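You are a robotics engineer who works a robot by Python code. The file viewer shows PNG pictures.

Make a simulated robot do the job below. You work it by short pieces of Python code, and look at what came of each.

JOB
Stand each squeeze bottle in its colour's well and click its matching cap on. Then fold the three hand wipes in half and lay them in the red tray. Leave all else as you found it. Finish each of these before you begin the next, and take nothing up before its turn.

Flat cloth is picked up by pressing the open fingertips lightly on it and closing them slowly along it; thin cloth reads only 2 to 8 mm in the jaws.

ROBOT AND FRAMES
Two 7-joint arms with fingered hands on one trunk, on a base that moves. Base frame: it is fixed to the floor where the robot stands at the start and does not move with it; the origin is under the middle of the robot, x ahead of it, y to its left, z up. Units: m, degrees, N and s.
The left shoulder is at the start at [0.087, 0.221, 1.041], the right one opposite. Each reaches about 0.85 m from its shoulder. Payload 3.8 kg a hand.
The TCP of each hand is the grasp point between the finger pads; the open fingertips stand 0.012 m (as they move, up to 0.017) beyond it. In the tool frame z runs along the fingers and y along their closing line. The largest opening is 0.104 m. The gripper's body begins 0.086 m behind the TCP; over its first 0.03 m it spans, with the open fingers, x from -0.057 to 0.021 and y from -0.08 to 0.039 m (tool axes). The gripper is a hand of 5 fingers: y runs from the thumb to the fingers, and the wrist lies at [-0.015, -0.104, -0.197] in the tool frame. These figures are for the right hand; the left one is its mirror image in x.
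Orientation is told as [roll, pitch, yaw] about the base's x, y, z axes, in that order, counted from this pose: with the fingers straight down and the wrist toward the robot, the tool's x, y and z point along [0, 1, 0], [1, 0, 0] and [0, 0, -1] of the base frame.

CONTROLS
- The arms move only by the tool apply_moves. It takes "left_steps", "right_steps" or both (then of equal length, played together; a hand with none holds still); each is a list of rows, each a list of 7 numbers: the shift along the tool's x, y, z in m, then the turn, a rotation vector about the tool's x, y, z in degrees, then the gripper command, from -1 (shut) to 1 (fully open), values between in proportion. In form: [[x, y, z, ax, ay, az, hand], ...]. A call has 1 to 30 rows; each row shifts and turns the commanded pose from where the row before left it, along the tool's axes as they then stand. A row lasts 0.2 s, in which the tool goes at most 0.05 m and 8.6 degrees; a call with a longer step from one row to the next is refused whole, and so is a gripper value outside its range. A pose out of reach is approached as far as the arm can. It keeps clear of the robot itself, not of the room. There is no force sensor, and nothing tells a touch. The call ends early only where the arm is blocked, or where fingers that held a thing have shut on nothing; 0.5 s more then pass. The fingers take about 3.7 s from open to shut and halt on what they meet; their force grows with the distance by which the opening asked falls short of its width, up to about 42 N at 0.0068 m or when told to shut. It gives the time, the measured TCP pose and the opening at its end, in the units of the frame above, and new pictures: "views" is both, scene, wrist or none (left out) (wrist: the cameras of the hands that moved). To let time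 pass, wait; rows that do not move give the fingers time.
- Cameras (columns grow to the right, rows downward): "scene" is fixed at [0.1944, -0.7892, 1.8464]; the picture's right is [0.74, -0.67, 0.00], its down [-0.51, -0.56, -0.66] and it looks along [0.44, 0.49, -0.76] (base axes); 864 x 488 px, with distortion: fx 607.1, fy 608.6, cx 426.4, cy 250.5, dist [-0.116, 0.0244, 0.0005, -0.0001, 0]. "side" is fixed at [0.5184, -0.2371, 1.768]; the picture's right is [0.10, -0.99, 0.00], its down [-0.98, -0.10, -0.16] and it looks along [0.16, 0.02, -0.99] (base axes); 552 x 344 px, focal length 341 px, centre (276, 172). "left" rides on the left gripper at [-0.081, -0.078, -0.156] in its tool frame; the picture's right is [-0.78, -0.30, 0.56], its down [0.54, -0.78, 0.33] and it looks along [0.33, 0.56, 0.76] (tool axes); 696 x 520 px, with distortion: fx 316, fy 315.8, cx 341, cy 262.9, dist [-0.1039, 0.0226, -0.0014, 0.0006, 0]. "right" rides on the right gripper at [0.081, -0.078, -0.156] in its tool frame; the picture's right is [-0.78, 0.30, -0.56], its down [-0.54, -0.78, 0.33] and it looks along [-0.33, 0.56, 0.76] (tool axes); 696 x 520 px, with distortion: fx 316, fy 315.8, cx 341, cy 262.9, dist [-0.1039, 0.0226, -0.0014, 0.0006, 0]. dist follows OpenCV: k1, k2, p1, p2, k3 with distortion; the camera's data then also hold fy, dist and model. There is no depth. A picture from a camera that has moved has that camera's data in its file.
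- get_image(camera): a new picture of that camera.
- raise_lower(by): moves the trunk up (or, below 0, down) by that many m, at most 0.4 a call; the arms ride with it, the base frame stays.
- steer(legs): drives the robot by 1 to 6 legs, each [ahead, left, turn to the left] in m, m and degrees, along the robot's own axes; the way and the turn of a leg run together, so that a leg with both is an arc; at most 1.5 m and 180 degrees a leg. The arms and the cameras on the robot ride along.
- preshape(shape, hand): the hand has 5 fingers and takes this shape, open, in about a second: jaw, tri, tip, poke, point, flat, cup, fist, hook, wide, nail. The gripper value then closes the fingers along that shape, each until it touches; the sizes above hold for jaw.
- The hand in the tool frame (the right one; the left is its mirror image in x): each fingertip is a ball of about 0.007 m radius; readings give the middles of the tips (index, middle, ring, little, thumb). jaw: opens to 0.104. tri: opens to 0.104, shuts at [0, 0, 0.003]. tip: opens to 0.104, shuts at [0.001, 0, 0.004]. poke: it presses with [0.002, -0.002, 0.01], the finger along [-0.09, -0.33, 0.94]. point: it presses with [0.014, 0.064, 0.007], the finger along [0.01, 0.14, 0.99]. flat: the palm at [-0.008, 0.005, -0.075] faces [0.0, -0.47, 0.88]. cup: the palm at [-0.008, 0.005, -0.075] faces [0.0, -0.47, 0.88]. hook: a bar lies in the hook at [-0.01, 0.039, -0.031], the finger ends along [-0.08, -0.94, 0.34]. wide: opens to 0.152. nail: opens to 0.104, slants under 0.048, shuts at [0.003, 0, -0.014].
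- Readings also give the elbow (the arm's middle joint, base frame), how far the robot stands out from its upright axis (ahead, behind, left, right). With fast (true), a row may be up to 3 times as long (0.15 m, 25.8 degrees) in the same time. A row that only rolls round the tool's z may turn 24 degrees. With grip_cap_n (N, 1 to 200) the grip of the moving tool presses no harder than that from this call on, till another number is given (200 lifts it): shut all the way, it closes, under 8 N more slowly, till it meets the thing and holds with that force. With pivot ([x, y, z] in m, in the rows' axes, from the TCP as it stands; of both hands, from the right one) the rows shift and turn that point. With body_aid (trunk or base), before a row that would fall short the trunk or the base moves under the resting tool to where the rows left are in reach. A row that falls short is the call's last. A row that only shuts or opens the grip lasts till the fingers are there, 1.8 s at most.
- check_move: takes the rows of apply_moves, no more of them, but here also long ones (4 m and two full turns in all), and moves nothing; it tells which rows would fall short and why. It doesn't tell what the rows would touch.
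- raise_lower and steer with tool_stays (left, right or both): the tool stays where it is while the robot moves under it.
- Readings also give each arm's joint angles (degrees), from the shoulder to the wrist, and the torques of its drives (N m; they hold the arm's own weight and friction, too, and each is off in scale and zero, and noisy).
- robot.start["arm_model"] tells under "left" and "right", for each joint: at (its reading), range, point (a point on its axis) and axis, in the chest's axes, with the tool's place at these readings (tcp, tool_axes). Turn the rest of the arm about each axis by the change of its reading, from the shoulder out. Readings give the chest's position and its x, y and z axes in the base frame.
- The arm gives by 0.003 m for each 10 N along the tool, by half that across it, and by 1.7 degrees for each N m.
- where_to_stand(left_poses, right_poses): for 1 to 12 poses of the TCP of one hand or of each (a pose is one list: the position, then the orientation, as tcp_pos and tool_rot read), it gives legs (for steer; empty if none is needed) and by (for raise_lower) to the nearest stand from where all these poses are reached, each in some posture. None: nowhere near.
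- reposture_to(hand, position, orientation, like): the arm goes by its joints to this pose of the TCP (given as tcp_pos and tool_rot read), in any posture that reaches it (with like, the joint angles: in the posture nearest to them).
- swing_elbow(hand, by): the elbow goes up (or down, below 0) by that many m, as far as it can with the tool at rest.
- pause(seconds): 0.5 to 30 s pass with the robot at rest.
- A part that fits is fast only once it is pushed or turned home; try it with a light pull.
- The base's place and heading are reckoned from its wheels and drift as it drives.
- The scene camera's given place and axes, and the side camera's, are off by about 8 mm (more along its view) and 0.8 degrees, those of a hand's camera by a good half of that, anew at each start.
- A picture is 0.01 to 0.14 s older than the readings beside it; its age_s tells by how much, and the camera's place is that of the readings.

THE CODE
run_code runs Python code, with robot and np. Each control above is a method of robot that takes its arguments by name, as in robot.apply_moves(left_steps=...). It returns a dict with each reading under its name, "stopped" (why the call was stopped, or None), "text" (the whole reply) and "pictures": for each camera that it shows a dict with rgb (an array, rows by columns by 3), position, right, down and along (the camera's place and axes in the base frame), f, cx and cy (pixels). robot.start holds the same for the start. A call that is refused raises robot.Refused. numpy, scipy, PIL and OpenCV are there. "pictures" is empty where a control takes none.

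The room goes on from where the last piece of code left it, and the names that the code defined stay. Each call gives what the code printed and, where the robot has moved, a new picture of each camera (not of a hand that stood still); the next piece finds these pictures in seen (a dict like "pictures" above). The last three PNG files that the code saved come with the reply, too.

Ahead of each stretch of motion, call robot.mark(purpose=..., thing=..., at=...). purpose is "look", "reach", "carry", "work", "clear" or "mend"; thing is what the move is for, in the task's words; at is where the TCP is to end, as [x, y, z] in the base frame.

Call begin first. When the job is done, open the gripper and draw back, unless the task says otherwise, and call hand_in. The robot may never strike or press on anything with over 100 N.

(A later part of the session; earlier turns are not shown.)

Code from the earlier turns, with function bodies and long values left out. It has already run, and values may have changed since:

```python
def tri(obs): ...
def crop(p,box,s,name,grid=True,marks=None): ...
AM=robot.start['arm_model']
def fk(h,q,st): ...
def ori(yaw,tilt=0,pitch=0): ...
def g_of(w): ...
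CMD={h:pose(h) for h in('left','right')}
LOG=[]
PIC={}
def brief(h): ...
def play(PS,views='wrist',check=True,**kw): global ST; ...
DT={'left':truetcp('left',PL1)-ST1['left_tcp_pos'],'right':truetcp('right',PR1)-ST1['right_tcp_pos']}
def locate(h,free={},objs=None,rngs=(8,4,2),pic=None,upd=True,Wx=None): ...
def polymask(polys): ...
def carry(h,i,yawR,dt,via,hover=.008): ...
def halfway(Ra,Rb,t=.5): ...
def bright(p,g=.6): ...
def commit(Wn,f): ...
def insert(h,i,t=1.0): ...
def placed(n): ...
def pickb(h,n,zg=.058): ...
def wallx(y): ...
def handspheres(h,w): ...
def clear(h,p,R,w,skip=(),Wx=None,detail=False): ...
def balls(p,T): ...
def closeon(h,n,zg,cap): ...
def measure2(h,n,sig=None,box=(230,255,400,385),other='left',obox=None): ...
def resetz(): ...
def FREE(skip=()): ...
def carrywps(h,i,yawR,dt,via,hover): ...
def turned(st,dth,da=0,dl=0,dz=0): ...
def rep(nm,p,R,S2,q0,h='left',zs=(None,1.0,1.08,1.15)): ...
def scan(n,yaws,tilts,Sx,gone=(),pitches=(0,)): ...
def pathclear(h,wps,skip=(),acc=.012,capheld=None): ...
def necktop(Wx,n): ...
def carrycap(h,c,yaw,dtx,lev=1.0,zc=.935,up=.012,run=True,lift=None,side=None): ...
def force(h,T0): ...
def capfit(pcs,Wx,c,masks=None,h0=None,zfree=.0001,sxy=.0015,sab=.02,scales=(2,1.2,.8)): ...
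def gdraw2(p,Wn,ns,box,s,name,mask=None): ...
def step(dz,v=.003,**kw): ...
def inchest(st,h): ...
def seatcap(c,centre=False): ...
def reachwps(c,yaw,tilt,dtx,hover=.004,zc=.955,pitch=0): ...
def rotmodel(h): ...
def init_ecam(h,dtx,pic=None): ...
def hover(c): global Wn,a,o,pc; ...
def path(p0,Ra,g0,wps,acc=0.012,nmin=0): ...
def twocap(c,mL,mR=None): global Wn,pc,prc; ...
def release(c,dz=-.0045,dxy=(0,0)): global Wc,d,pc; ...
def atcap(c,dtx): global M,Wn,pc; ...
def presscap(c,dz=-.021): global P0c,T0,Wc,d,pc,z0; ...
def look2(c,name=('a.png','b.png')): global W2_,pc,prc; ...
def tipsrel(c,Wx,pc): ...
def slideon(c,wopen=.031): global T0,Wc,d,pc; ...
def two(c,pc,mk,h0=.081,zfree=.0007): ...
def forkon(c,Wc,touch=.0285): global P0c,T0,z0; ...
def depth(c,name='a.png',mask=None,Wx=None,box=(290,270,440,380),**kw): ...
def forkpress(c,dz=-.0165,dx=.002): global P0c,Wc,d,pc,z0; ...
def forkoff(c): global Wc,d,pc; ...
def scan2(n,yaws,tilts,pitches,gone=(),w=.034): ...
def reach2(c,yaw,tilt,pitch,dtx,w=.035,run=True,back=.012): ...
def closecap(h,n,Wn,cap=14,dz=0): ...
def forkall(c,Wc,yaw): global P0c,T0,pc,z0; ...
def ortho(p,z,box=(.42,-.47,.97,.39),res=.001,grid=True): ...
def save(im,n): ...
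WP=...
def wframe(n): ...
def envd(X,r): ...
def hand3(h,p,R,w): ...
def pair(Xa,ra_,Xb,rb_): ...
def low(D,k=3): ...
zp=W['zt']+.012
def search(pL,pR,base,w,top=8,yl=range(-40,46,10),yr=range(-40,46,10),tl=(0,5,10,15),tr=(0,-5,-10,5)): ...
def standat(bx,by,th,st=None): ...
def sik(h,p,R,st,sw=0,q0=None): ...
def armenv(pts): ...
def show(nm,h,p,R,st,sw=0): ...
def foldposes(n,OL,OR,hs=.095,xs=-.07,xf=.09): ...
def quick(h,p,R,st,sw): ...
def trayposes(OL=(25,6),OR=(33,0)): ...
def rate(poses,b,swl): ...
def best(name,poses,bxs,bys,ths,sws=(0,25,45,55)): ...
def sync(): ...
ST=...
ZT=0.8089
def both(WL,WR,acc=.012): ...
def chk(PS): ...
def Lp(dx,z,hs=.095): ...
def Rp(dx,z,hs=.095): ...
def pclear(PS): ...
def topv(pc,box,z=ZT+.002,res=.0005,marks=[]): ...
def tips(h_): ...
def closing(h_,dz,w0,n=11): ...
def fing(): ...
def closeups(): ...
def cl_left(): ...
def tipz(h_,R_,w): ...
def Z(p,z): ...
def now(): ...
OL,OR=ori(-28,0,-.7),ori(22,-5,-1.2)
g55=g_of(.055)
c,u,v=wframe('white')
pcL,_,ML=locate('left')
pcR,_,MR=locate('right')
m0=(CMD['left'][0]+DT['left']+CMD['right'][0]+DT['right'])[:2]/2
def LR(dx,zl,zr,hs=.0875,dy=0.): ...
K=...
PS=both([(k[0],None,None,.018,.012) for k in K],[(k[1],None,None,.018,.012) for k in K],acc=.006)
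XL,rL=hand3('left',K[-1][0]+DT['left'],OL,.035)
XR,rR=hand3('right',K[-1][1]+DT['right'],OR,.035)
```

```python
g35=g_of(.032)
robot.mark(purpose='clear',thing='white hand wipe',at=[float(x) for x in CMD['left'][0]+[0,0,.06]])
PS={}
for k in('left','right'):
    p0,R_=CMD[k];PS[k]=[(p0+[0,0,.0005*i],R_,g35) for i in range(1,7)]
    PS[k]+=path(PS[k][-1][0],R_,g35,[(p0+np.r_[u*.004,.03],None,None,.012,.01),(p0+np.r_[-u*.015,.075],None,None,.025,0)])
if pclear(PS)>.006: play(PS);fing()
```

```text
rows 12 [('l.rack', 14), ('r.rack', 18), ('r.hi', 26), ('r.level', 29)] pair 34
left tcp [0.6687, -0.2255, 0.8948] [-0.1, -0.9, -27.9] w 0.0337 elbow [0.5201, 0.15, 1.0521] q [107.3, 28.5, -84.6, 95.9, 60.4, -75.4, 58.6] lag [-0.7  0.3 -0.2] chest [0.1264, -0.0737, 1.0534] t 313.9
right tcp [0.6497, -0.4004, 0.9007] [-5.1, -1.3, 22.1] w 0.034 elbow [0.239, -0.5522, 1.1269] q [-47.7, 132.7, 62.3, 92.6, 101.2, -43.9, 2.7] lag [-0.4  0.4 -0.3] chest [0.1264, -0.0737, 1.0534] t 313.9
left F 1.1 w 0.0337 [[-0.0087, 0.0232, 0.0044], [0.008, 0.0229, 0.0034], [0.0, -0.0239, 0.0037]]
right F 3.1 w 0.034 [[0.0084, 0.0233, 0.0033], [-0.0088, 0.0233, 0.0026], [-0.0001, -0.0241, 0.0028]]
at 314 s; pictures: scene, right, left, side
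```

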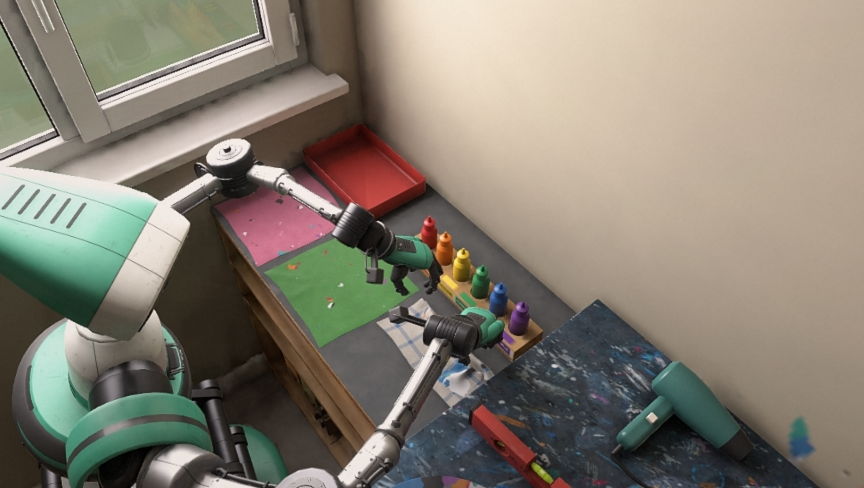

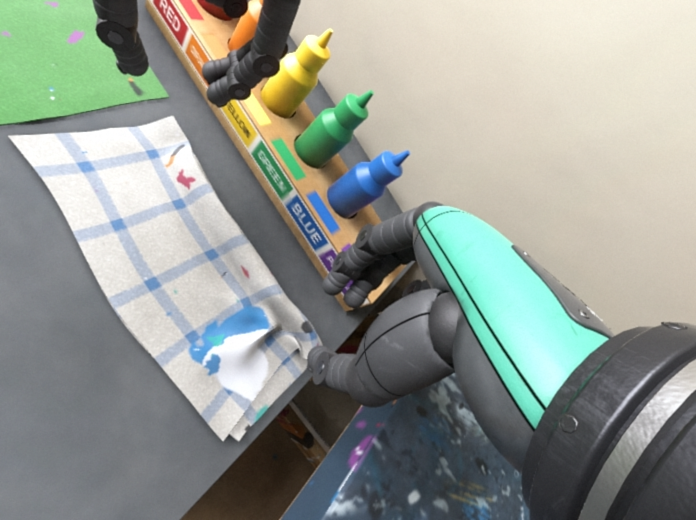

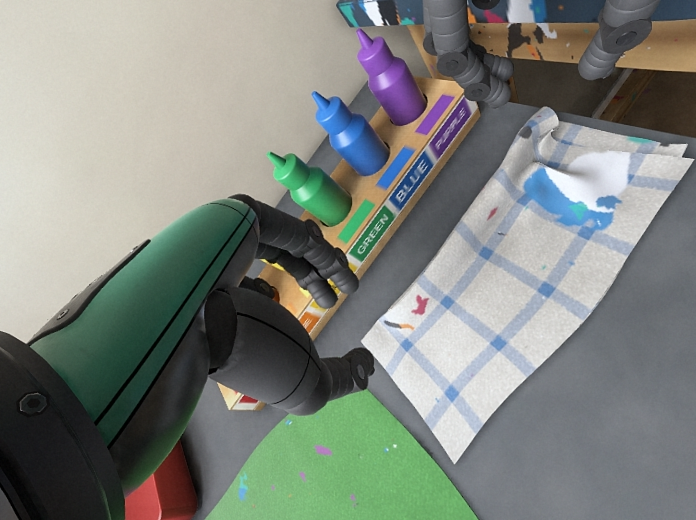

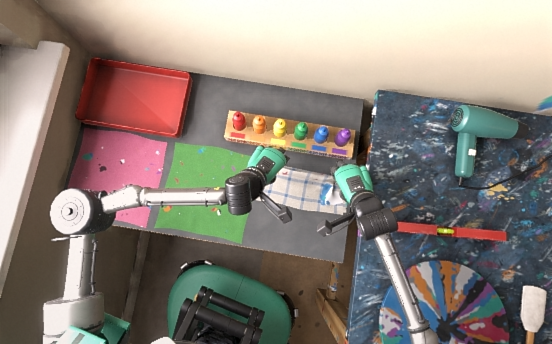

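```python
pcL,_,ML=locate('left');pcR,_,MR=locate('right')
box=(.52,-.47,.76,-.15)
save(np.hstack([topv(pcL,box,res=.0004),topv(pcR,box,res=.0004)]),'t1.png')
a=crop(PIC['left'],(480,80,696,260),4,'c2.png');b=crop(PIC['right'],(160,270,360,450),4,'c2.png')
save(np.hstack([a,b]),'c2.png')
```

```text
cam [-2.9  0.7 -2.5] [ 0.39 -0.43  0.31] n 360 mad 0.38
true tcp [ 0.6594 -0.2259  0.9037] d told [-9.3 -0.4  8.9] d cmd [-10.1  -0.2   8.7]
cam [-7.3 -0.1  3.7] [ 0.72 -0.19 -1.04] n 324 mad 0.28
true tcp [ 0.6413 -0.399   0.9027] d told [-8.4  1.4  2. ] d cmd [-8.8  1.8  1.7]
at 314 s; pictures: t1.png, c2.png
```

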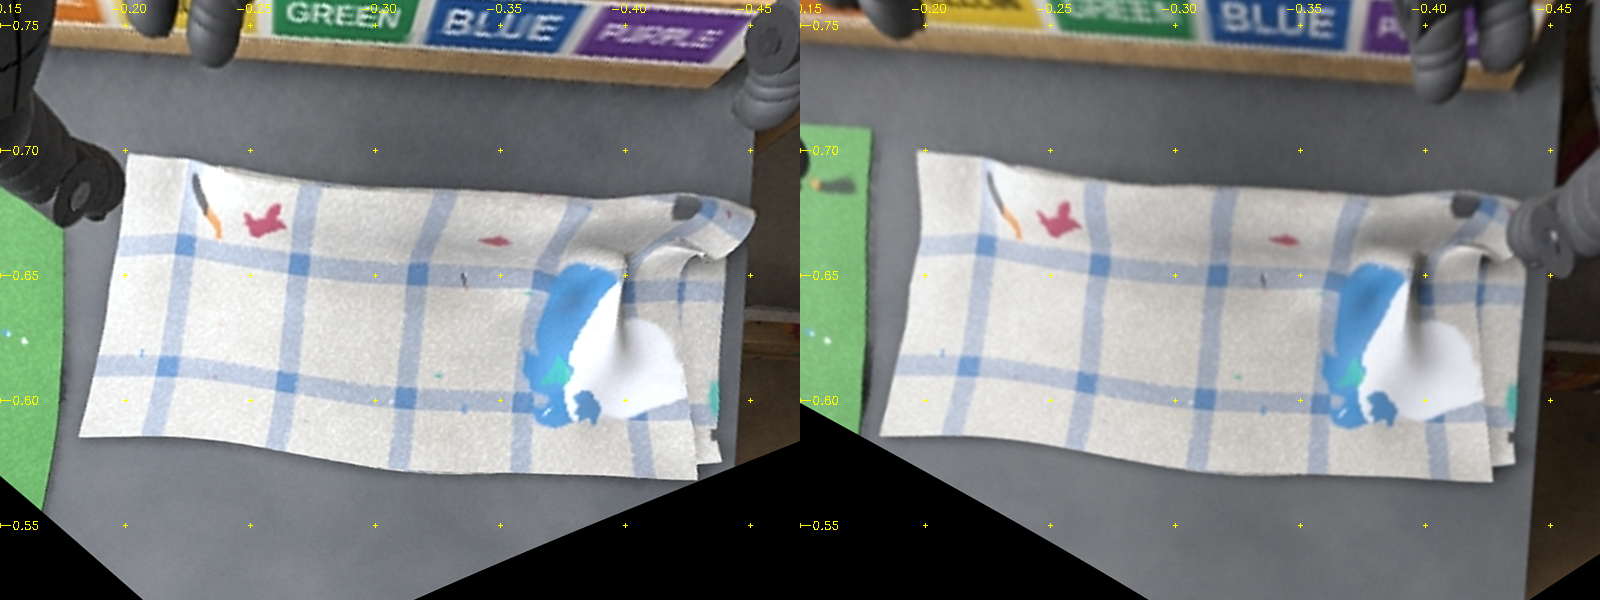

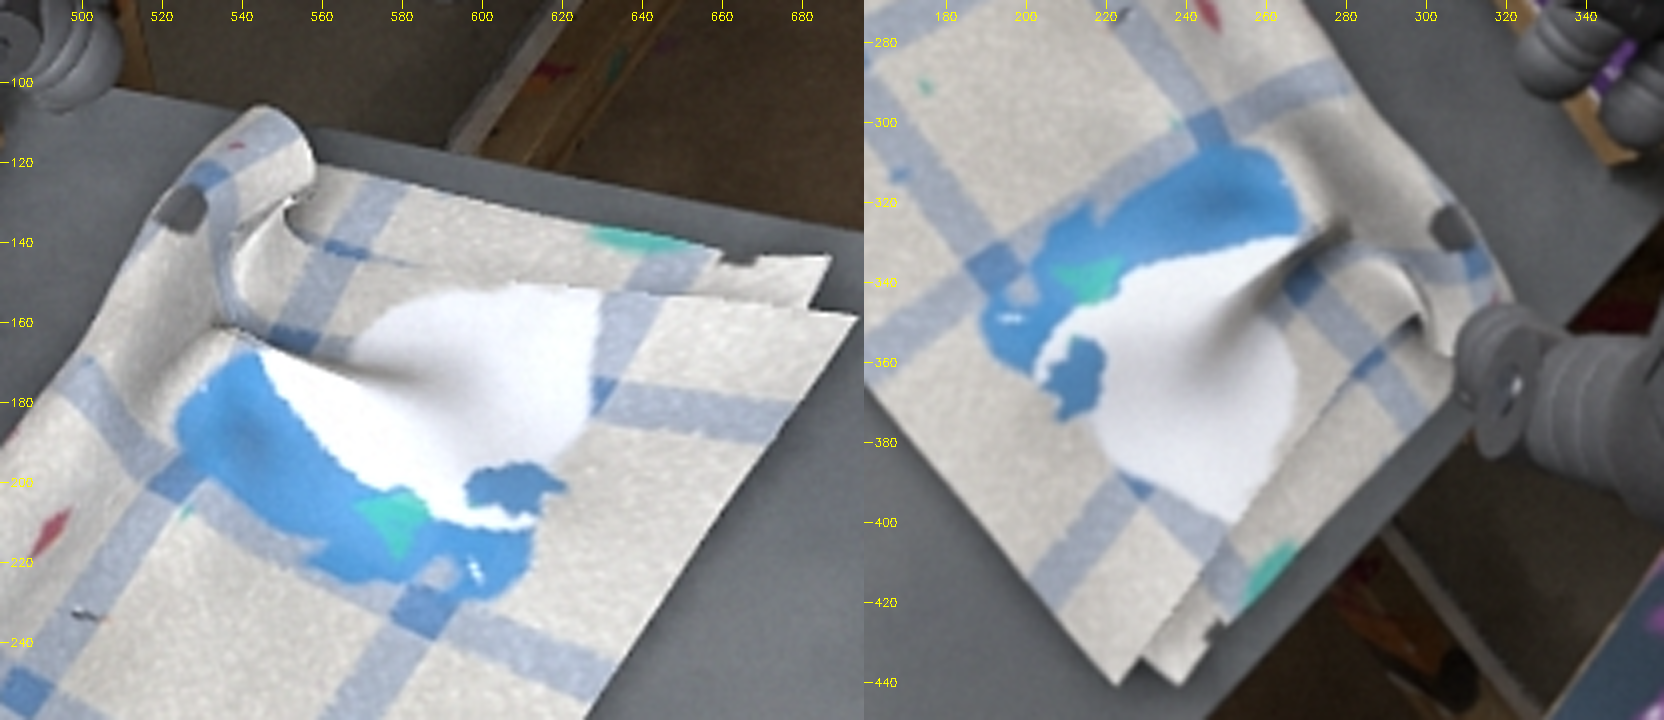

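```python
print(AM['right']['range'],AM['left']['range'])
QR0=np.array(ST['right_joint angles'])
def show2(nm,h_,p,R,st,sw=0,q0=None):
    q,e,pts=sik(h_,np.array(p),R,st,sw,q0);lo,hi=np.array(AM[h_]['range']).T
    print('  %-12s'%nm,h_[0],'sw',sw,q.round(0).astype(int),'err %.1f d %.2f'%(e,np.linalg.norm(pts[5]-pts[1])),'lim %d'%np.minimum(q-lo,hi-q).min(),'elbow',pts[3].round(2),low(armenv(pts),1));return q
for n,stn,OLn,ORn in[('green',(.0819,-.0684,3),(22,0),(28,0)),('green',(.11,-.0684,10),(22,0),(28,0)),('pink',(.0819,-.0684,19),(20,12),(30,0))]:
    st=standat(*stn);print(n,stn)
    for nm,h_,p,R in foldposes(n,OLn,ORn,hs=.088):
        if h_=='right':
            show2(nm,h_,p,R,st,0,QR0);show2(nm,h_,p,R,st,0,np.array([105,-30,85,95,-60,-92,-85.]))
        else: show2(nm,h_,p,R,st,0 if n=='green' else 40)
```

```text
[[-66.0, 170.0], [-23.0, 147.0], [-147.0, 147.0], [2.0, 144.0], [-164.0, 164.0], [-115.0, 115.0], [-172.0, 172.0]] [[-66.0, 170.0], [-23.0, 147.0], [-147.0, 147.0], [2.0, 144.0], [-164.0, 164.0], [-115.0, 115.0], [-172.0, 172.0]]
green (0.0819, -0.0684, 3)
  green pinch  l sw 0 [104  39 -92 118  50 -93  98] err 0.0 d 0.37 lim 21 elbow [0.39 0.33 1.03] [('sill', -48)]
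  green pinch  r sw 0 [-66 125  77 126  60 -58  56] err 0.0 d 0.34 lim 0 elbow [ 0.38 -0.5   1.06] [('level', 83)]
  green pinch  r sw 0 [ 143  -23  147  107  -78  -78 -105] err 114.2 d 0.42 lim 0 elbow [ 0.41 -0.17  1.19] [('hi', 134)]
  green top    l sw 0 [ 114   42  -78  129   69 -108   98] err 0.0 d 0.32 lim 6 elbow [0.38 0.34 1.08] [('sill', 2)]
  green top    r sw 0 [-64 123 102 135  78 -79  56] err 0.0 d 0.29 lim 2 elbow [ 0.37 -0.5   1.08] [('hi', 103)]
  green top    r sw 0 [ 170  -23  147  127  -90  -85 -104] err 130.9 d 0.33 lim 0 elbow [ 0.32 -0.18  1.28] [('level', 181)]
  green end    l sw 0 [104  30 -91  96  51 -86  88] err 0.0 d 0.46 lim 29 elbow [0.42 0.29 1.03] [('sill', -23)]
  green end    r sw 0 [-66 133  76 106  69 -51  43] err 0.0 d 0.42 lim 0 elbow [ 0.41 -0.47  1.07] [('level', 70)]
  green end    r sw 0 [137 -23 147  83 -88 -66 -82] err 79.0 d 0.50 lim 0 elbow [ 0.42 -0.17  1.17] [('bottles', 113)]
green (0.11, -0.0684, 10)
  green pinch  l sw 0 [104  30 -92 117  51 -94  98] err 0.0 d 0.37 lim 21 elbow [0.4  0.33 1.03] [('sill', -48)]
  green pinch  r sw 0 [-66 111  76 137  56 -62  60] err 0.0 d 0.28 lim 0 elbow [ 0.41 -0.51  1.05] [('level', 58)]
  green pinch  r sw 0 [ 152  -23  147  128  -72  -75 -117] err 89.7 d 0.33 lim 0 elbow [ 0.42 -0.14  1.23] [('hi', 163)]
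  green top    l sw 0 [ 113   34  -77  128   69 -109   99] err 0.0 d 0.33 lim 5 elbow [0.39 0.34 1.08] [('sill', 2)]
  green top    r sw 0 [-65 112 107 144  82 -84  60] err 5.2 d 0.25 lim 0 elbow [ 0.41 -0.5   1.07] [('level', 70)]
  green top    r sw 0 [ 170  -23  147  137  -85  -81 -111] err 117.2 d 0.28 lim 0 elbow [ 0.36 -0.15  1.28] [('level', 192)]
  green end    l sw 0 [104  22 -92  96  51 -86  88] err 0.0 d 0.46 lim 29 elbow [0.42 0.29 1.03] [('sill', -25)]
  green end    r sw 0 [-66 117  77 119  64 -55  48] err 0.0 d 0.37 lim 0 elbow [ 0.43 -0.49  1.06] [('level', 46)]
  green end    r sw 0 [147 -23 147 107 -79 -63 -99] err 63.8 d 0.42 lim 0 elbow [ 0.44 -0.14  1.2 ] [('bottles', 137)]
pink (0.0819, -0.0684, 19)
  pink pinch   l sw 40 [ 140   31 -138   99   72  -51   72] err 0.0 d 0.45 lim 8 elbow [0.27 0.37 1.17] [('lwall', 11)]
  pink pinch   r sw 0 [-66 147  77 110  56 -60  77] err 26.1 d 0.41 lim 0 elbow [ 0.53 -0.29  1.07] [('level', 157)]
  pink pinch   r sw 0 [ 107  -23  147    2 -145  -84    8] err 123.9 d 0.62 lim 0 elbow [ 0.47 -0.07  1.02] [('sill', 158)]
  pink top     l sw 40 [ 166   39 -143  113   88  -58   60] err 0.0 d 0.39 lim 3 elbow [0.17 0.38 1.23] [('lwall', 11)]
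  pink top     r sw 0 [-57 147  90 118  70 -74  78] err 30.8 d 0.37 lim 0 elbow [ 0.52 -0.3   1.12] [('level', 182)]
  pink top     r sw 0 [ 122  -23  147    2 -133 -102    9] err 152.0 d 0.62 lim 0 elbow [ 0.46 -0.07  1.09] [('hi', 219)]
  pink end     l sw 40 [ 128   19 -132   73   82  -50   58] err 0.0 d 0.54 lim 14 elbow [0.32 0.32 1.13] [('sill', 37)]
  pink end     r sw 0 [-66 147  75  96  61 -51  65] err 29.5 d 0.46 lim 0 elbow [ 0.53 -0.29  1.07] [('level', 157)]
  pink end     r sw 0 [ 106  -22  122    2 -128  -75    9] err 81.7 d 0.62 lim 0 elbow [ 0.47 -0.08  1.03] [('tray', 160)]
at 314 s; pictures: none, as the robot has not moved
```

```python
pL_,RL_,ptsL,_=fk('left',np.array(ST['left_joint angles']),ST);print(ptsL.round(3),np.linalg.norm(ptsL[3]-ptsL[1]),np.linalg.norm(ptsL[5]-ptsL[3]))
print(robot.start['chest position'],robot.start['chest axes'])
print(sorted({(round(l['st']['chest position'][2],2)) for l in LOG}))
for a,b in[((-28,0),(22,-5)),((-20,0),(10,0)),((-15,-4),(5,4)),((-20,-3),(10,3)),((-25,0),(15,0)),((22,0),(28,0)),((10,0),(28,0)),((0,0),(28,0)),((-5,0),(30,0)),((20,12),(30,0)),((10,10),(30,0))]:
    cc,uu,vv=wframe('green')
    print(a,b,[round(pair(*hand3('left',np.r_[cc+vv*hs,.82],ori(*a),.05),*hand3('right',np.r_[cc-vv*hs,.82],ori(*b),.05))*1000) for hs in(.085,.09,.095)])
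```

```text
[[ 0.209  0.052  1.042]
 [ 0.228  0.118  1.042]
 [ 0.314  0.136  1.044]
 [ 0.52   0.15   1.052]
 [ 0.56   0.05   1.064]
 [ 0.583 -0.171  1.088]
 [ 0.613 -0.187  1.044]] 0.2935936866020025 0.3293244473927447
[0.0436, 0.0086, 1.0531] [[0.964, -0.0022, -0.2657], [0.0, 1.0, -0.0082], [0.2657, 0.0079, 0.964]]
[1.05]
(-28, 0) (22, -5) [26, 36, 46]
(-20, 0) (10, 0) [3, 13, 23]
(-15, -4) (5, 4) [8, 18, 28]
(-20, -3) (10, 3) [18, 28, 38]
(-25, 0) (15, 0) [19, 29, 39]
(22, 0) (28, 0) [29, 34, 40]
(10, 0) (28, 0) [17, 24, 32]
(0, 0) (28, 0) [16, 25, 34]
(-5, 0) (30, 0) [22, 31, 41]
(20, 12) (30, 0) [7, 16, 25]
(10, 10) (30, 0) [13, 18, 24]
at 314 s; pictures: none, as the robot has not moved
```

```python
def stand2(bx,by,th,dz,sx=0):
    st=standat(bx,by,th);st['chest position']=np.array(st['chest position'])+[sx*np.cos(np.radians(th)),sx*np.sin(np.radians(th)),dz];return st
def rate2(poses,st,swl=0):
    m=[]
    for nm,h_,p,R in poses:
        d,lat,cl,E=quick(h_,p,R,st,swl if h_=='left' else 0);m+=[((.615-d)*1000,'far '+nm+h_[0]),((d-.25)*500,'near '+nm+h_[0]),((lat+21)*3,'q2 '+nm+h_[0]),(cl*1000,'env '+nm+h_[0])]
    m.sort();return round(m[0][0]),m[0][1],round(m[1][0]),m[1][1]
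import itertools
PG=foldposes('green',(0,0),(28,0),hs=.092);PP=foldposes('pink',(20,10),(30,0),hs=.09);PT=trayposes()
for nm,P_ in(('green',PG),('pink',PP),('both',PG+PP),('tray',PT)):
    for dz in(.12,.2,.28):
        res=[]
        for bx,by,th in itertools.product((-.04,0,.04,.082,.13,.18),(-.12,-.068,-.02),(-10,-5,0,5,10,15,20,25)):
            res.append((rate2(P_,stand2(bx,by,th,dz)),bx,by,th))
        res.sort(key=lambda r:-r[0][0]);print(nm,dz,res[:2])
        print('     in place:',[r for r in res if r[1]==.082 and r[2]==-.068][:2])
```

```text
code162:6: RuntimeWarning: invalid value encountered in arcsin
  pts=np.zeros((7,3));pts[1]=S_;pts[3]=E;pts[5]=Wr_;return d,np.degrees(np.arcsin(lat)),min(armenv(pts).values()),E
green 0.12 [((33, 'far green endr', 36, 'env green pinchl'), -0.04, -0.12, 0), ((32, 'far green endl', 41, 'env green pinchl'), -0.04, -0.12, 5)]
     in place: [((-4, 'env green topl', -4, 'near green topr'), 0.082, -0.068, 10), ((-8, 'env green topl', 7, 'near green topr'), 0.082, -0.068, 5)]
green 0.2 [((44, 'far green endl', 46, 'env green topl'), 0, -0.12, 5), ((42, 'env green topl', 44, 'far green endr'), 0, -0.12, 0)]
     in place: [((0, 'env green topl', 5, 'near green topr'), 0.082, -0.068, 10), ((-4, 'env green topl', 15, 'near green topr'), 0.082, -0.068, 5)]
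green 0.28 [((42, 'env green topl', 42, 'far green endl'), 0.04, -0.12, 5), ((38, 'env green topl', 41, 'far green endr'), 0.04, -0.12, 0)]
     in place: [((16, 'near green topr', 17, 'env green topl'), 0.082, -0.068, 15), ((11, 'env green topl', 24, 'near green topr'), 0.082, -0.068, 10)]
pink 0.12 [((-2, 'env pink topl', 8, 'far pink endl'), 0.04, -0.12, 20), ((-4, 'env pink pinchl', -4, 'env pink endl'), 0.18, -0.12, 0)]
     in place: [((-51, 'env pink topl', -42, 'env pink pinchl'), 0.082, -0.068, -5), ((-54, 'env pink topl', -15, 'env pink pinchl'), 0.082, -0.068, 25)]
pink 0.2 [((-3, 'env pink pinchl', 2, 'env pink topl'), 0.18, -0.12, 5), ((-4, 'env pink topl', 1, 'far pink endr'), 0.04, -0.12, 15)]
     in place: [((-50, 'env pink topl', 5, 'env pink pinchl'), 0.082, -0.068, 25), ((-57, 'q2 pink endr', -49, 'env pink topl'), 0.082, -0.068, -5)]
pink 0.28 [((-4, 'q2 pink endr', 4, 'env pink topl'), 0.18, -0.12, 5), ((-6, 'far pink endr', -5, 'env pink topl'), 0.082, -0.12, 15)]
     in place: [((-39, 'env pink topl', -21, 'far pink endl'), 0.082, -0.068, 25), ((-47, 'env pink topl', -3, 'far pink endl'), 0.082, -0.068, 20)]
both 0.12 [((-2, 'env pink topl', 5, 'near green topr'), 0.04, -0.12, 20), ((-7, 'env pink topl', 15, 'env pink pinchl'), 0.04, -0.12, 15)]
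     in place: [((-51, 'env pink topl', -42, 'env pink pinchl'), 0.082, -0.068, -5), ((-54, 'env pink topl', -32, 'near green topr'), 0.082, -0.068, 25)]
both 0.2 [((-4, 'env pink topl', 1, 'far pink endr'), 0.04, -0.12, 15), ((-9, 'env pink topl', 2, 'near green topl'), 0.13, -0.12, 5)]
     in place: [((-50, 'env pink topl', -21, 'near green topr'), 0.082, -0.068, 25), ((-57, 'q2 pink endr', -49, 'env pink topl'), 0.082, -0.068, -5)]
both 0.28 [((-4, 'q2 pink endr', 3, 'near green topl'), 0.18, -0.12, 5), ((-6, 'far pink endr', -5, 'env pink topl'), 0.082, -0.12, 15)]
     in place: [((-39, 'env pink topl', -21, 'far pink endl'), 0.082, -0.068, 25), ((-47, 'env pink topl', -3, 'far pink endl'), 0.082, -0.068, 20)]
tray 0.12 [((1, 'far trayl', 16, 'far trayr'), 0.18, -0.12, 15), ((0, 'env trayl', 9, 'far trayl'), 0.18, -0.068, 15)]
     in place: [((-67, 'far trayl', -60, 'far trayr'), 0.082, -0.068, 10), ((-81, 'far trayr', -48, 'far trayl'), 0.082, -0.068, 5)]
tray 0.2 [((-7, 'env trayl', 0, 'far trayr'), 0.18, -0.068, 10), ((-14, 'far trayl', 5, 'env trayl'), 0.18, -0.068, 15)]
     in place: [((-87, 'far trayl', -81, 'far trayr'), 0.082, -0.068, 10), ((-101, 'far trayr', -69, 'far trayl'), 0.082, -0.068, 5)]
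tray 0.28 [((-26, 'env trayl', -25, 'far trayl'), 0.18, -0.02, 10), ((-32, 'far trayr', -28, 'far trayl'), 0.18, -0.068, 10)]
     in place: [((-116, 'far trayl', -110, 'far trayr'), 0.082, -0.068, 10), ((-129, 'far trayr', -98, 'far trayl'), 0.082, -0.068, 5)]
at 314 s; pictures: none, as the robot has not moved
```

```python
def swiv(h_):
    _,_,pts,_=fk(h_,np.array(ST[h_+'_joint angles']),ST);S_,E_,W_=pts[1],pts[3],pts[5];n=(W_-S_)/np.linalg.norm(W_-S_);o=np.cross([0,0,1],n);o/=np.linalg.norm(o);up=np.cross(n,o);o*=1 if h_=='left' else -1
    return round(float(np.degrees(np.arctan2((E_-S_)@up,(E_-S_)@o))),1),low(armenv(pts),2)
print(swiv('left'),swiv('right'))
robot.mark(purpose='reach',thing='green hand wipe',at=[.606,.047,.83])
ST=robot.swing_elbow(hand='left',by=.11);print(ST['stopped']);brief('left');print(swiv('left'))
PS=both([(np.array([.62,-.13,.96]),ori(-15,0,-.7),g55,.035,0)],[(np.array([.58,-.375,1.0]),ori(22,0,-.7),g55,.035,0)])
if pclear(PS)>.01:
    play(PS);print(swiv('left'),swiv('right'))
```

```text
(-2.8, [('sill', 110), ('lwall', 164)]) (18.2, [('level', 104), ('hi', 128)])
None
left tcp [0.669, -0.225, 0.8947] [-0.2, -0.7, -27.9] w 0.0333 elbow [0.4959, 0.1369, 1.16] q [133.6, 24.0, -116.0, 95.6, 79.6, -55.2, 66.3] lag [-0.4  0.8 -0.3] chest [0.1264, -0.0734, 1.0531] t 315.2
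(28.1, [('sill', 172), ('lwall', 217)])
rows 6 [('r.hi', 50), ('l.bottles', 54), ('r.bottles', 63), ('l.rack', 74)] pair 37
left tcp [0.6185, -0.1297, 0.9595] [-0.2, -0.7, -15.2] w 0.054 elbow [0.4559, 0.223, 1.194] q [147.4, 39.6, -115.5, 115.7, 82.7, -69.0, 77.7] lag [-1.5  0.3 -0.5] chest [0.126, -0.0736, 1.0536] t 316.8
right tcp [0.579, -0.3752, 1.0006] [-0.1, -0.8, 21.7] w 0.0536 elbow [0.1859, -0.567, 1.149] q [-36.2, 124.3, 67.8, 102.9, 108.5, -57.7, 7.1] lag [-1.  -0.2  0.6] chest [0.126, -0.0736, 1.0536] t 316.8
(26.5, [('sill', 143), ('lwall', 145)]) (11.4, [('hi', 132), ('level', 200)])
at 317 s; pictures: scene, right, left, side
```

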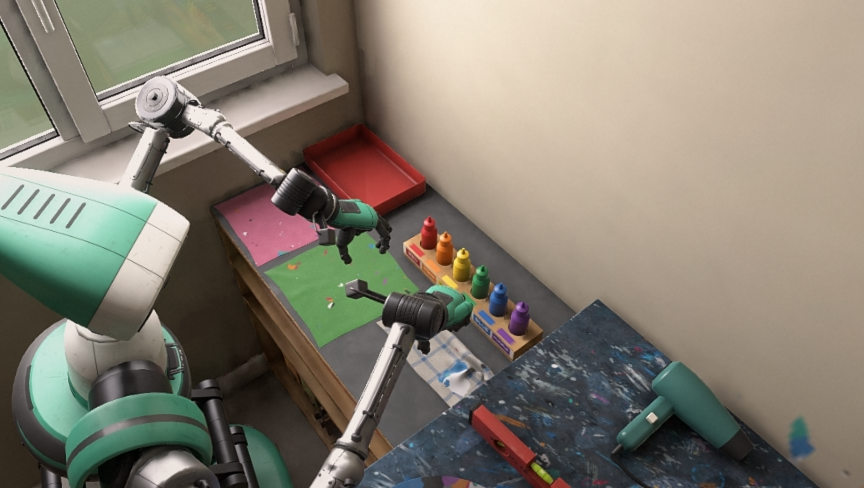

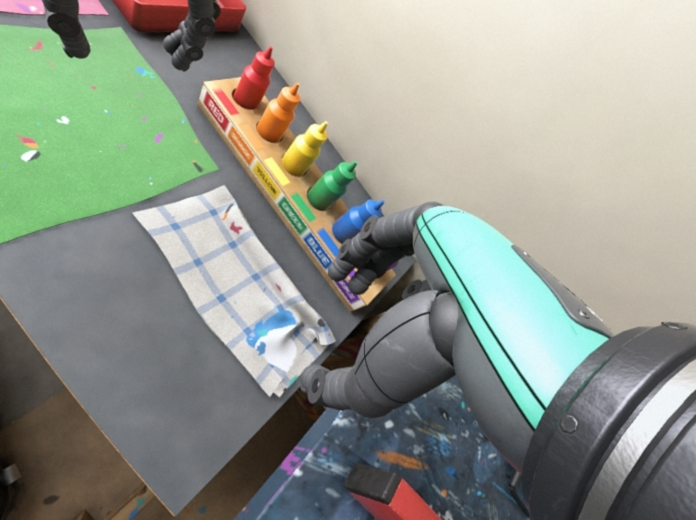

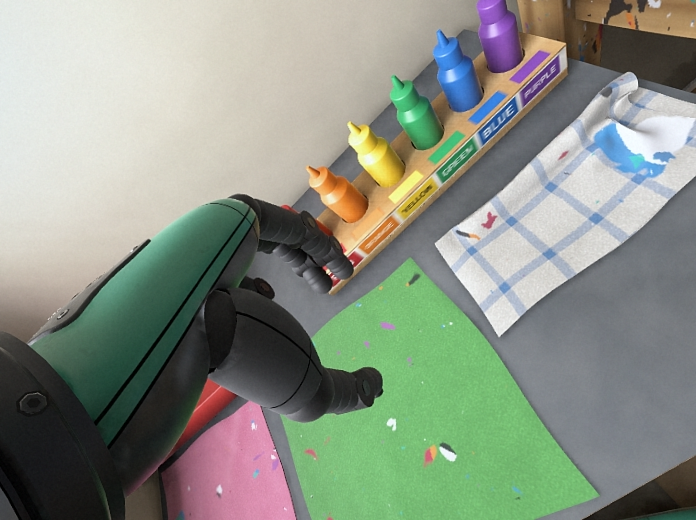

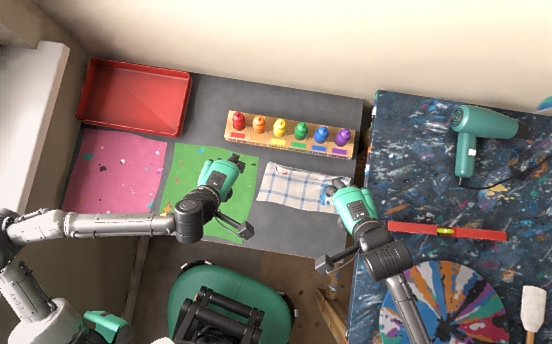

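```python
import warnings;warnings.filterwarnings('ignore')
PG=foldposes('green',(-5,0),(28,0),hs=.092,xs=-.075);PP=foldposes('pink',(20,8),(30,0),hs=.09,xs=-.075)
for nm,P_,sw in(('green',PG,30),('pink',PP,42),('both',PG+PP,42),('tray',PT,45)):
    for dz in(0,.1):
        res=[]
        for bx,by,th in itertools.product((0,.04,.082,.13,.18),(-.12,-.095,-.068,-.02),(-5,0,5,10,15,20)):
            res.append((rate2(P_,stand2(bx,by,th,dz),sw),bx,by,th))
        res.sort(key=lambda r:-r[0][0]);print(nm,dz,res[:3])
        print('     in place:',[r for r in res if r[1]==.082 and r[2]==-.068][:2])
```

```text
green 0 [((53, 'env green endr', 53, 'env green pinchr'), 0, -0.12, 0), ((53, 'env green endr', 53, 'env green pinchr'), 0, -0.12, 5), ((53, 'env green pinchr', 54, 'env green endr'), 0, -0.095, 0)]
     in place: [((14, 'near green topr', 16, 'env green topl'), 0.082, -0.068, 5), ((13, 'env green topl', 20, 'near green topl'), 0.082, -0.068, 0)]
green 0.1 [((52, 'near green topr', 56, 'near green topl'), 0, -0.12, 5), ((47, 'near green topl', 54, 'env green topl'), 0, -0.095, 0), ((47, 'near green topr', 57, 'env green topl'), 0, -0.095, 5)]
     in place: [((10, 'near green topl', 15, 'near green topr'), 0.082, -0.068, 0), ((4, 'near green topr', 20, 'near green topl'), 0.082, -0.068, 5)]
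pink 0 [((28, 'env pink pinchl', 32, 'env pink endl'), 0.04, -0.12, 15), ((27, 'env pink pinchl', 29, 'env pink endl'), 0.082, -0.12, 10), ((27, 'env pink pinchl', 30, 'env pink endl'), 0.082, -0.12, 15)]
     in place: [((12, 'env pink pinchl', 14, 'env pink topl'), 0.082, -0.068, 20), ((6, 'env pink pinchl', 14, 'env pink topl'), 0.082, -0.068, 15)]
pink 0.1 [((30, 'env pink pinchl', 33, 'env pink endl'), 0.082, -0.12, 10), ((30, 'env pink pinchl', 33, 'env pink endl'), 0.082, -0.12, 15), ((30, 'env pink pinchl', 34, 'env pink endl'), 0.082, -0.12, 20)]
     in place: [((-3, 'env pink topl', 9, 'env pink pinchl'), 0.082, -0.068, 20), ((-5, 'env pink topl', -4, 'env pink pinchl'), 0.082, -0.068, 10)]
both 0 [((25, 'env pink pinchl', 28, 'near green topr'), 0.04, -0.095, 10), ((23, 'near green topr', 28, 'env pink pinchl'), 0.04, -0.12, 15), ((21, 'far pink endr', 24, 'env pink pinchl'), 0, -0.068, 10)]
     in place: [((2, 'env pink pinchl', 20, 'near green topl'), 0.082, -0.068, 0), ((2, 'env pink pinchl', 5, 'near green topr'), 0.082, -0.068, 10)]
both 0.1 [((18, 'near green topr', 23, 'env pink topl'), 0.04, -0.095, 10), ((13, 'near green topr', 29, 'far pink endr'), 0.04, -0.12, 15), ((10, 'near green topr', 12, 'env pink pinchl'), 0.082, -0.095, 5)]
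     in place: [((-6, 'near green topr', -5, 'env pink topl'), 0.082, -0.068, 10), ((-7, 'env pink pinchl', -2, 'env pink topl'), 0.082, -0.068, 5)]
tray 0 [((38, 'far trayr', 43, 'far trayl'), 0.18, -0.068, 10), ((27, 'far trayl', 29, 'env trayl'), 0.18, -0.02, 15), ((24, 'far trayr', 40, 'far trayl'), 0.18, -0.095, 10)]
     in place: [((-54, 'far trayl', -47, 'far trayr'), 0.082, -0.068, 10), ((-68, 'far trayr', -35, 'far trayl'), 0.082, -0.068, 5)]
tray 0.1 [((27, 'far trayr', 32, 'far trayl'), 0.18, -0.068, 10), ((16, 'far trayl', 20, 'env trayl'), 0.18, -0.02, 15), ((13, 'far trayr', 28, 'far trayl'), 0.18, -0.095, 10)]
     in place: [((-64, 'far trayl', -57, 'far trayr'), 0.082, -0.068, 10), ((-78, 'far trayr', -45, 'far trayl'), 0.082, -0.068, 5)]
at 317 s; pictures: none, as the robot has not moved
```

```python
def leg_to(bx,by,th):
    x,y,t0=ST['robot x, y, heading'];a=np.radians((t0+th)/2);d=np.array([bx-x,by-y]);dt=np.radians(th-t0);k=1 if abs(dt)<1e-3 else (dt/2)/np.sin(dt/2)
    return [float(k*(d[0]*np.cos(a)+d[1]*np.sin(a))),float(k*(-d[0]*np.sin(a)+d[1]*np.cos(a))),float(th-t0)]
def sweep(bx,by,th):
    x,y,t0=ST['robot x, y, heading'];best={}
    for t in np.linspace(0,1,9):
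        st=standat(x+(bx-x)*t,y+(by-y)*t,t0+(th-t0)*t)
        for h_ in('left','right'):
            p_,R_,pts,_=fk(h_,np.array(ST[h_+'_joint angles']),st)
            for k,d in list(armenv(pts).items()): best[h_[0]+'arm.'+k]=min(best.get(h_[0]+'arm.'+k,9),d)
            for k,d in envd(*hand3(h_,p_+DT[h_],R_,ST[h_+'_width'])).items(): best[h_[0]+'.'+k]=min(best.get(h_[0]+'.'+k,9),d)
            if t==1: print(h_,p_.round(3),'elbow',pts[3].round(3))
    print(low(best,4));return min(best.values())
def drive(bx,by,th,**kw):
    global ST
    lg=leg_to(bx,by,th);print('leg',np.round(lg,3));ST=robot.steer(legs=[lg],**kw);print(ST['stopped'],ST['robot x, y, heading']);sync();PIC.update(ST['pictures']);brief('left');brief('right')
if sweep(.04,-.10,11)>.025:
    robot.mark(purpose='reach',thing='green hand wipe',at=[.606,.047,.83])
    drive(.04,-.10,11)
    for k in('left','right'): PIC[k]=robot.get_image(camera=k)['pictures'][k]
```

```text
left [0.551 0.086 0.957] elbow [0.238 0.331 1.194]
right [ 0.628 -0.151  0.995] elbow [ 0.362 -0.494  1.149]
[('larm.lwall', 51), ('r.level', 99), ('r.hi', 104), ('larm.sill', 113)]
leg [-0.041 -0.034 27.4  ]
None [0.0388, -0.0989, 11.0]
left tcp [0.5453, 0.0913, 0.9593] [-0.2, -0.6, 12.0] w 0.0544 elbow [0.238, 0.3301, 1.1939] q [147.5, 39.6, -115.5, 115.8, 82.8, -69.1, 77.6] lag [0. 0. 0.] chest [0.0823, -0.0839, 1.0539] t 319.1
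right tcp [0.6221, -0.1448, 0.9999] [0.0, -0.8, 49.0] w 0.0536 elbow [0.3591, -0.496, 1.149] q [-36.1, 124.3, 67.8, 103.1, 108.5, -57.7, 7.1] lag [0. 0. 0.] chest [0.0823, -0.0839, 1.0539] t 319.1
at 319 s; pictures: scene, right, left, side
```

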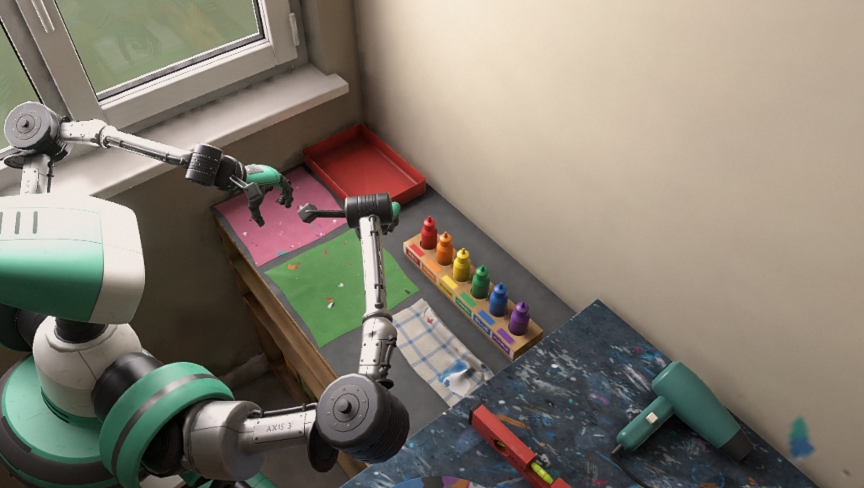

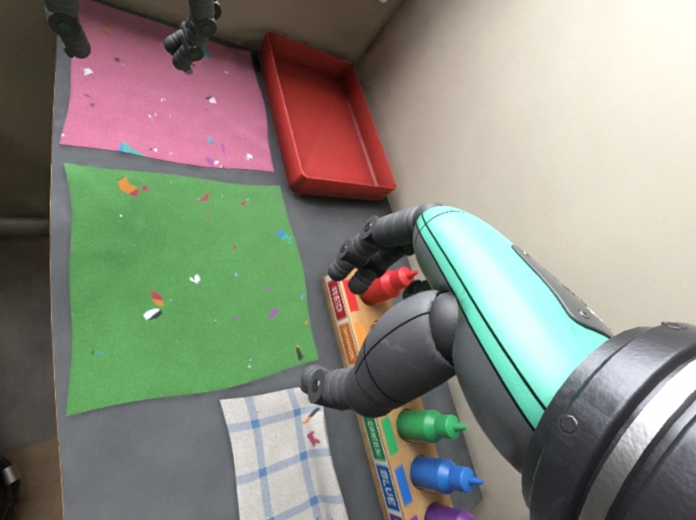

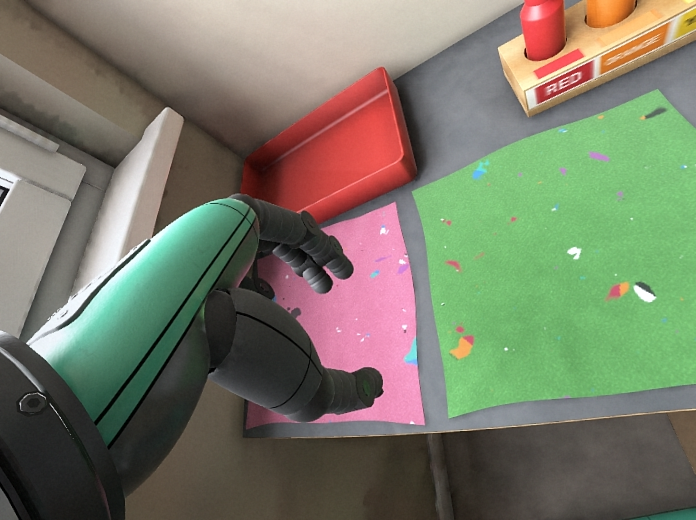

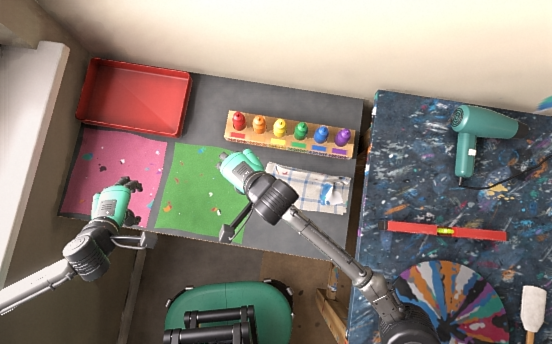

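```python
init_ecam('right',np.array([-.005,.001,.001]));pcR,_,MR=locate('right',rngs=(16,10,6,3,2))
init_ecam('left',np.array([-.008,-.002,.008]));pcL,_,ML=locate('left',rngs=(16,10,6,3,2))
box=(.44,-.22,.97,.39)
mk=[WP['green'],WP['pink']]
save(np.hstack([topv(pcL,box,res=.0008,marks=mk),topv(pcR,box,res=.0008,marks=mk)]),'t1.png')
```

```text
cam [-2.2 -2.5  2.7] [ 0.68  0.27 -1.12] n 238 mad 0.34
true tcp [ 0.618  -0.1469  1.0007] d told [-4.1 -2.1  0.8] d cmd [-4.1 -2.1  0.8]
cam [-3.1  0.8 -6.1] [ 0.72 -0.52  0.15] n 93 mad 0.14
true tcp [0.5399 0.0872 0.9654] d told [-5.4 -4.1  6.1] d cmd [-5.4 -4.1  6.1]
at 319 s; pictures: t1.png
```

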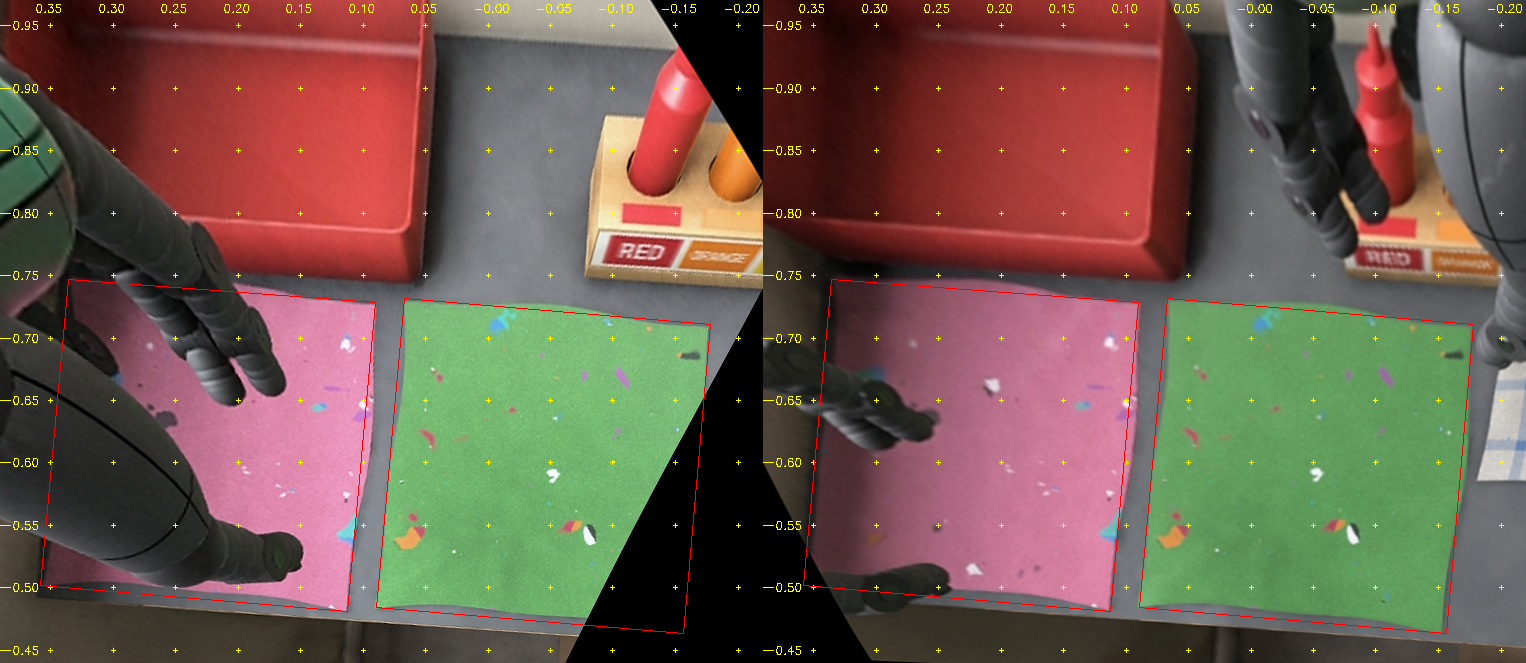

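```python
c,u,v=wframe('green');c=c+[.0005,0]
DT['left']=np.array([-.007,-.003,.008]);DT['right']=np.array([-.005,-.002,.002])
QR0=np.array(ST['right_joint angles']);QL0=np.array(ST['left_joint angles'])
for a,b in(((-25,0,-.7),(17,0,-.7)),((-12,0,-.7),(26,0,-.7))):
    print(a,b);PS={'left':[],'right':[]}
    for nm,dx,z in(('hover',0,.86),('pinch',0,zp),('top',-.06,.94),('low',-.085,.905),('end',.09,.829)):
        pl=np.r_[c+v*.092+u*dx,z];pr=np.r_[c-v*.092+u*dx,z]
        show2(nm,'left',pl,ori(*a),ST,26.5,QL0);show2(nm,'right',pr,ori(*b),ST,11,QR0)
        PS['left'].append((pl-DT['left'],ori(*a),g55));PS['right'].append((pr-DT['right'],ori(*b),g55))
    pclear(PS);chk(PS)
```

```text
(-25, 0, -0.7) (17, 0, -0.7)
  hover        l sw 26.5 [ 134   35 -121  103   87  -39   36] err 0.0 d 0.43 lim 25 elbow [0.28 0.32 1.15] [('lwall', 58)]
  hover        r sw 11 [-54 124  71 124  63 -65  69] err 0.0 d 0.35 lim 11 elbow [ 0.39 -0.49  1.1 ] [('level', 106)]
  pinch        l sw 26.5 [ 130   35 -123  103   81  -36   41] err 0.0 d 0.43 lim 24 elbow [0.29 0.32 1.13] [('sill', 52)]
  pinch        r sw 11 [-59 124  69 123  56 -63  72] err 0.0 d 0.35 lim 6 elbow [ 0.39 -0.49  1.08] [('level', 90)]
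  top          l sw 26.5 [ 148   43 -121  115   96  -46   36] err 0.0 d 0.38 lim 21 elbow [0.23 0.34 1.19] [('lwall', 39)]
  top          r sw 11 [-44 122  78 132  75 -76  71] err 0.0 d 0.31 lim 11 elbow [ 0.37 -0.5   1.13] [('hi', 137)]
  low          l sw 26.5 [ 148   46 -125  123   88  -43   43] err 0.0 d 0.35 lim 21 elbow [0.22 0.35 1.18] [('lwall', 29)]
  low          r sw 11 [-48 121  76 138  69 -76  77] err 0.0 d 0.28 lim 5 elbow [ 0.37 -0.5   1.11] [('level', 129)]
  end          l sw 26.5 [ 123   22 -118   77   98  -37   20] err 0.0 d 0.52 lim 28 elbow [0.34 0.27 1.11] [('sill', 52)]
  end          r sw 11 [-62 130  72 104  64 -56  58] err 0.0 d 0.43 lim 3 elbow [ 0.41 -0.46  1.08] [('level', 79)]
rows 5 [('r.rack', 9), ('l.tray', 10), ('r.bottles', 30), ('l.rack', 84)] pair 38
5 rows: every row is in reach
left fingertips at the last pose, as now bent (base frame): [[0.729, 0.019, 0.817], [0.736, 0.036, 0.817], [0.706, 0.068, 0.876], [0.708, 0.079, 0.883], [0.669, 0.057, 0.817]]
right fingertips at the last pose, as now bent (base frame): [[0.714, -0.124, 0.823], [0.72, -0.141, 0.823], [0.684, -0.169, 0.882], [0.687, -0.18, 0.889], [0.65, -0.154, 0.823]]
(-12, 0, -0.7) (26, 0, -0.7)
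  hover        l sw 26.5 [ 134   34 -120  106   76  -46   58] err 0.0 d 0.42 lim 26 elbow [0.29 0.31 1.15] [('lwall', 64)]
  hover        r sw 11 [-53 122  69 123  66 -59  58] err 0.0 d 0.35 lim 12 elbow [ 0.38 -0.5   1.1 ] [('level', 111)]
  pinch        l sw 26.5 [ 130   33 -122  106   70  -44   62] err 0.0 d 0.42 lim 25 elbow [0.3  0.31 1.13] [('sill', 55)]
  pinch        r sw 11 [-58 122  68 123  60 -56  61] err 0.0 d 0.35 lim 7 elbow [ 0.38 -0.5   1.08] [('level', 95)]
  top          l sw 26.5 [ 147   41 -118  117   87  -53   56] err 0.0 d 0.37 lim 22 elbow [0.24 0.34 1.19] [('lwall', 44)]
  top          r sw 11 [-42 120  75 132  79 -69  60] err 0.0 d 0.31 lim 12 elbow [ 0.36 -0.51  1.13] [('hi', 136)]
  low          l sw 26.5 [ 147   44 -122  125   79  -51   63] err 0.0 d 0.34 lim 19 elbow [0.23 0.35 1.18] [('lwall', 34)]
  low          r sw 11 [-45 118  73 138  72 -68  67] err 0.0 d 0.28 lim 5 elbow [ 0.36 -0.51  1.11] [('hi', 132)]
  end          l sw 26.5 [ 123   21 -118   80   84  -42   44] err 0.0 d 0.51 lim 29 elbow [0.34 0.26 1.11] [('sill', 57)]
  end          r sw 11 [-62 129  72 103  69 -51  46] err 0.0 d 0.43 lim 4 elbow [ 0.4  -0.47  1.08] [('level', 80)]
rows 5 [('l.tray', 1), ('r.rack', 11), ('r.bottles', 33), ('l.rack', 91)] pair 35
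5 rows: every row is in reach
left fingertips at the last pose, as now bent (base frame): [[0.733, 0.026, 0.817], [0.737, 0.044, 0.817], [0.7, 0.068, 0.876], [0.7, 0.079, 0.883], [0.667, 0.049, 0.817]]
right fingertips at the last pose, as now bent (base frame): [[0.711, -0.12, 0.823], [0.719, -0.136, 0.823], [0.688, -0.168, 0.882], [0.693, -0.18, 0.889], [0.652, -0.159, 0.824]]
at 319 s; pictures: scene, side
```

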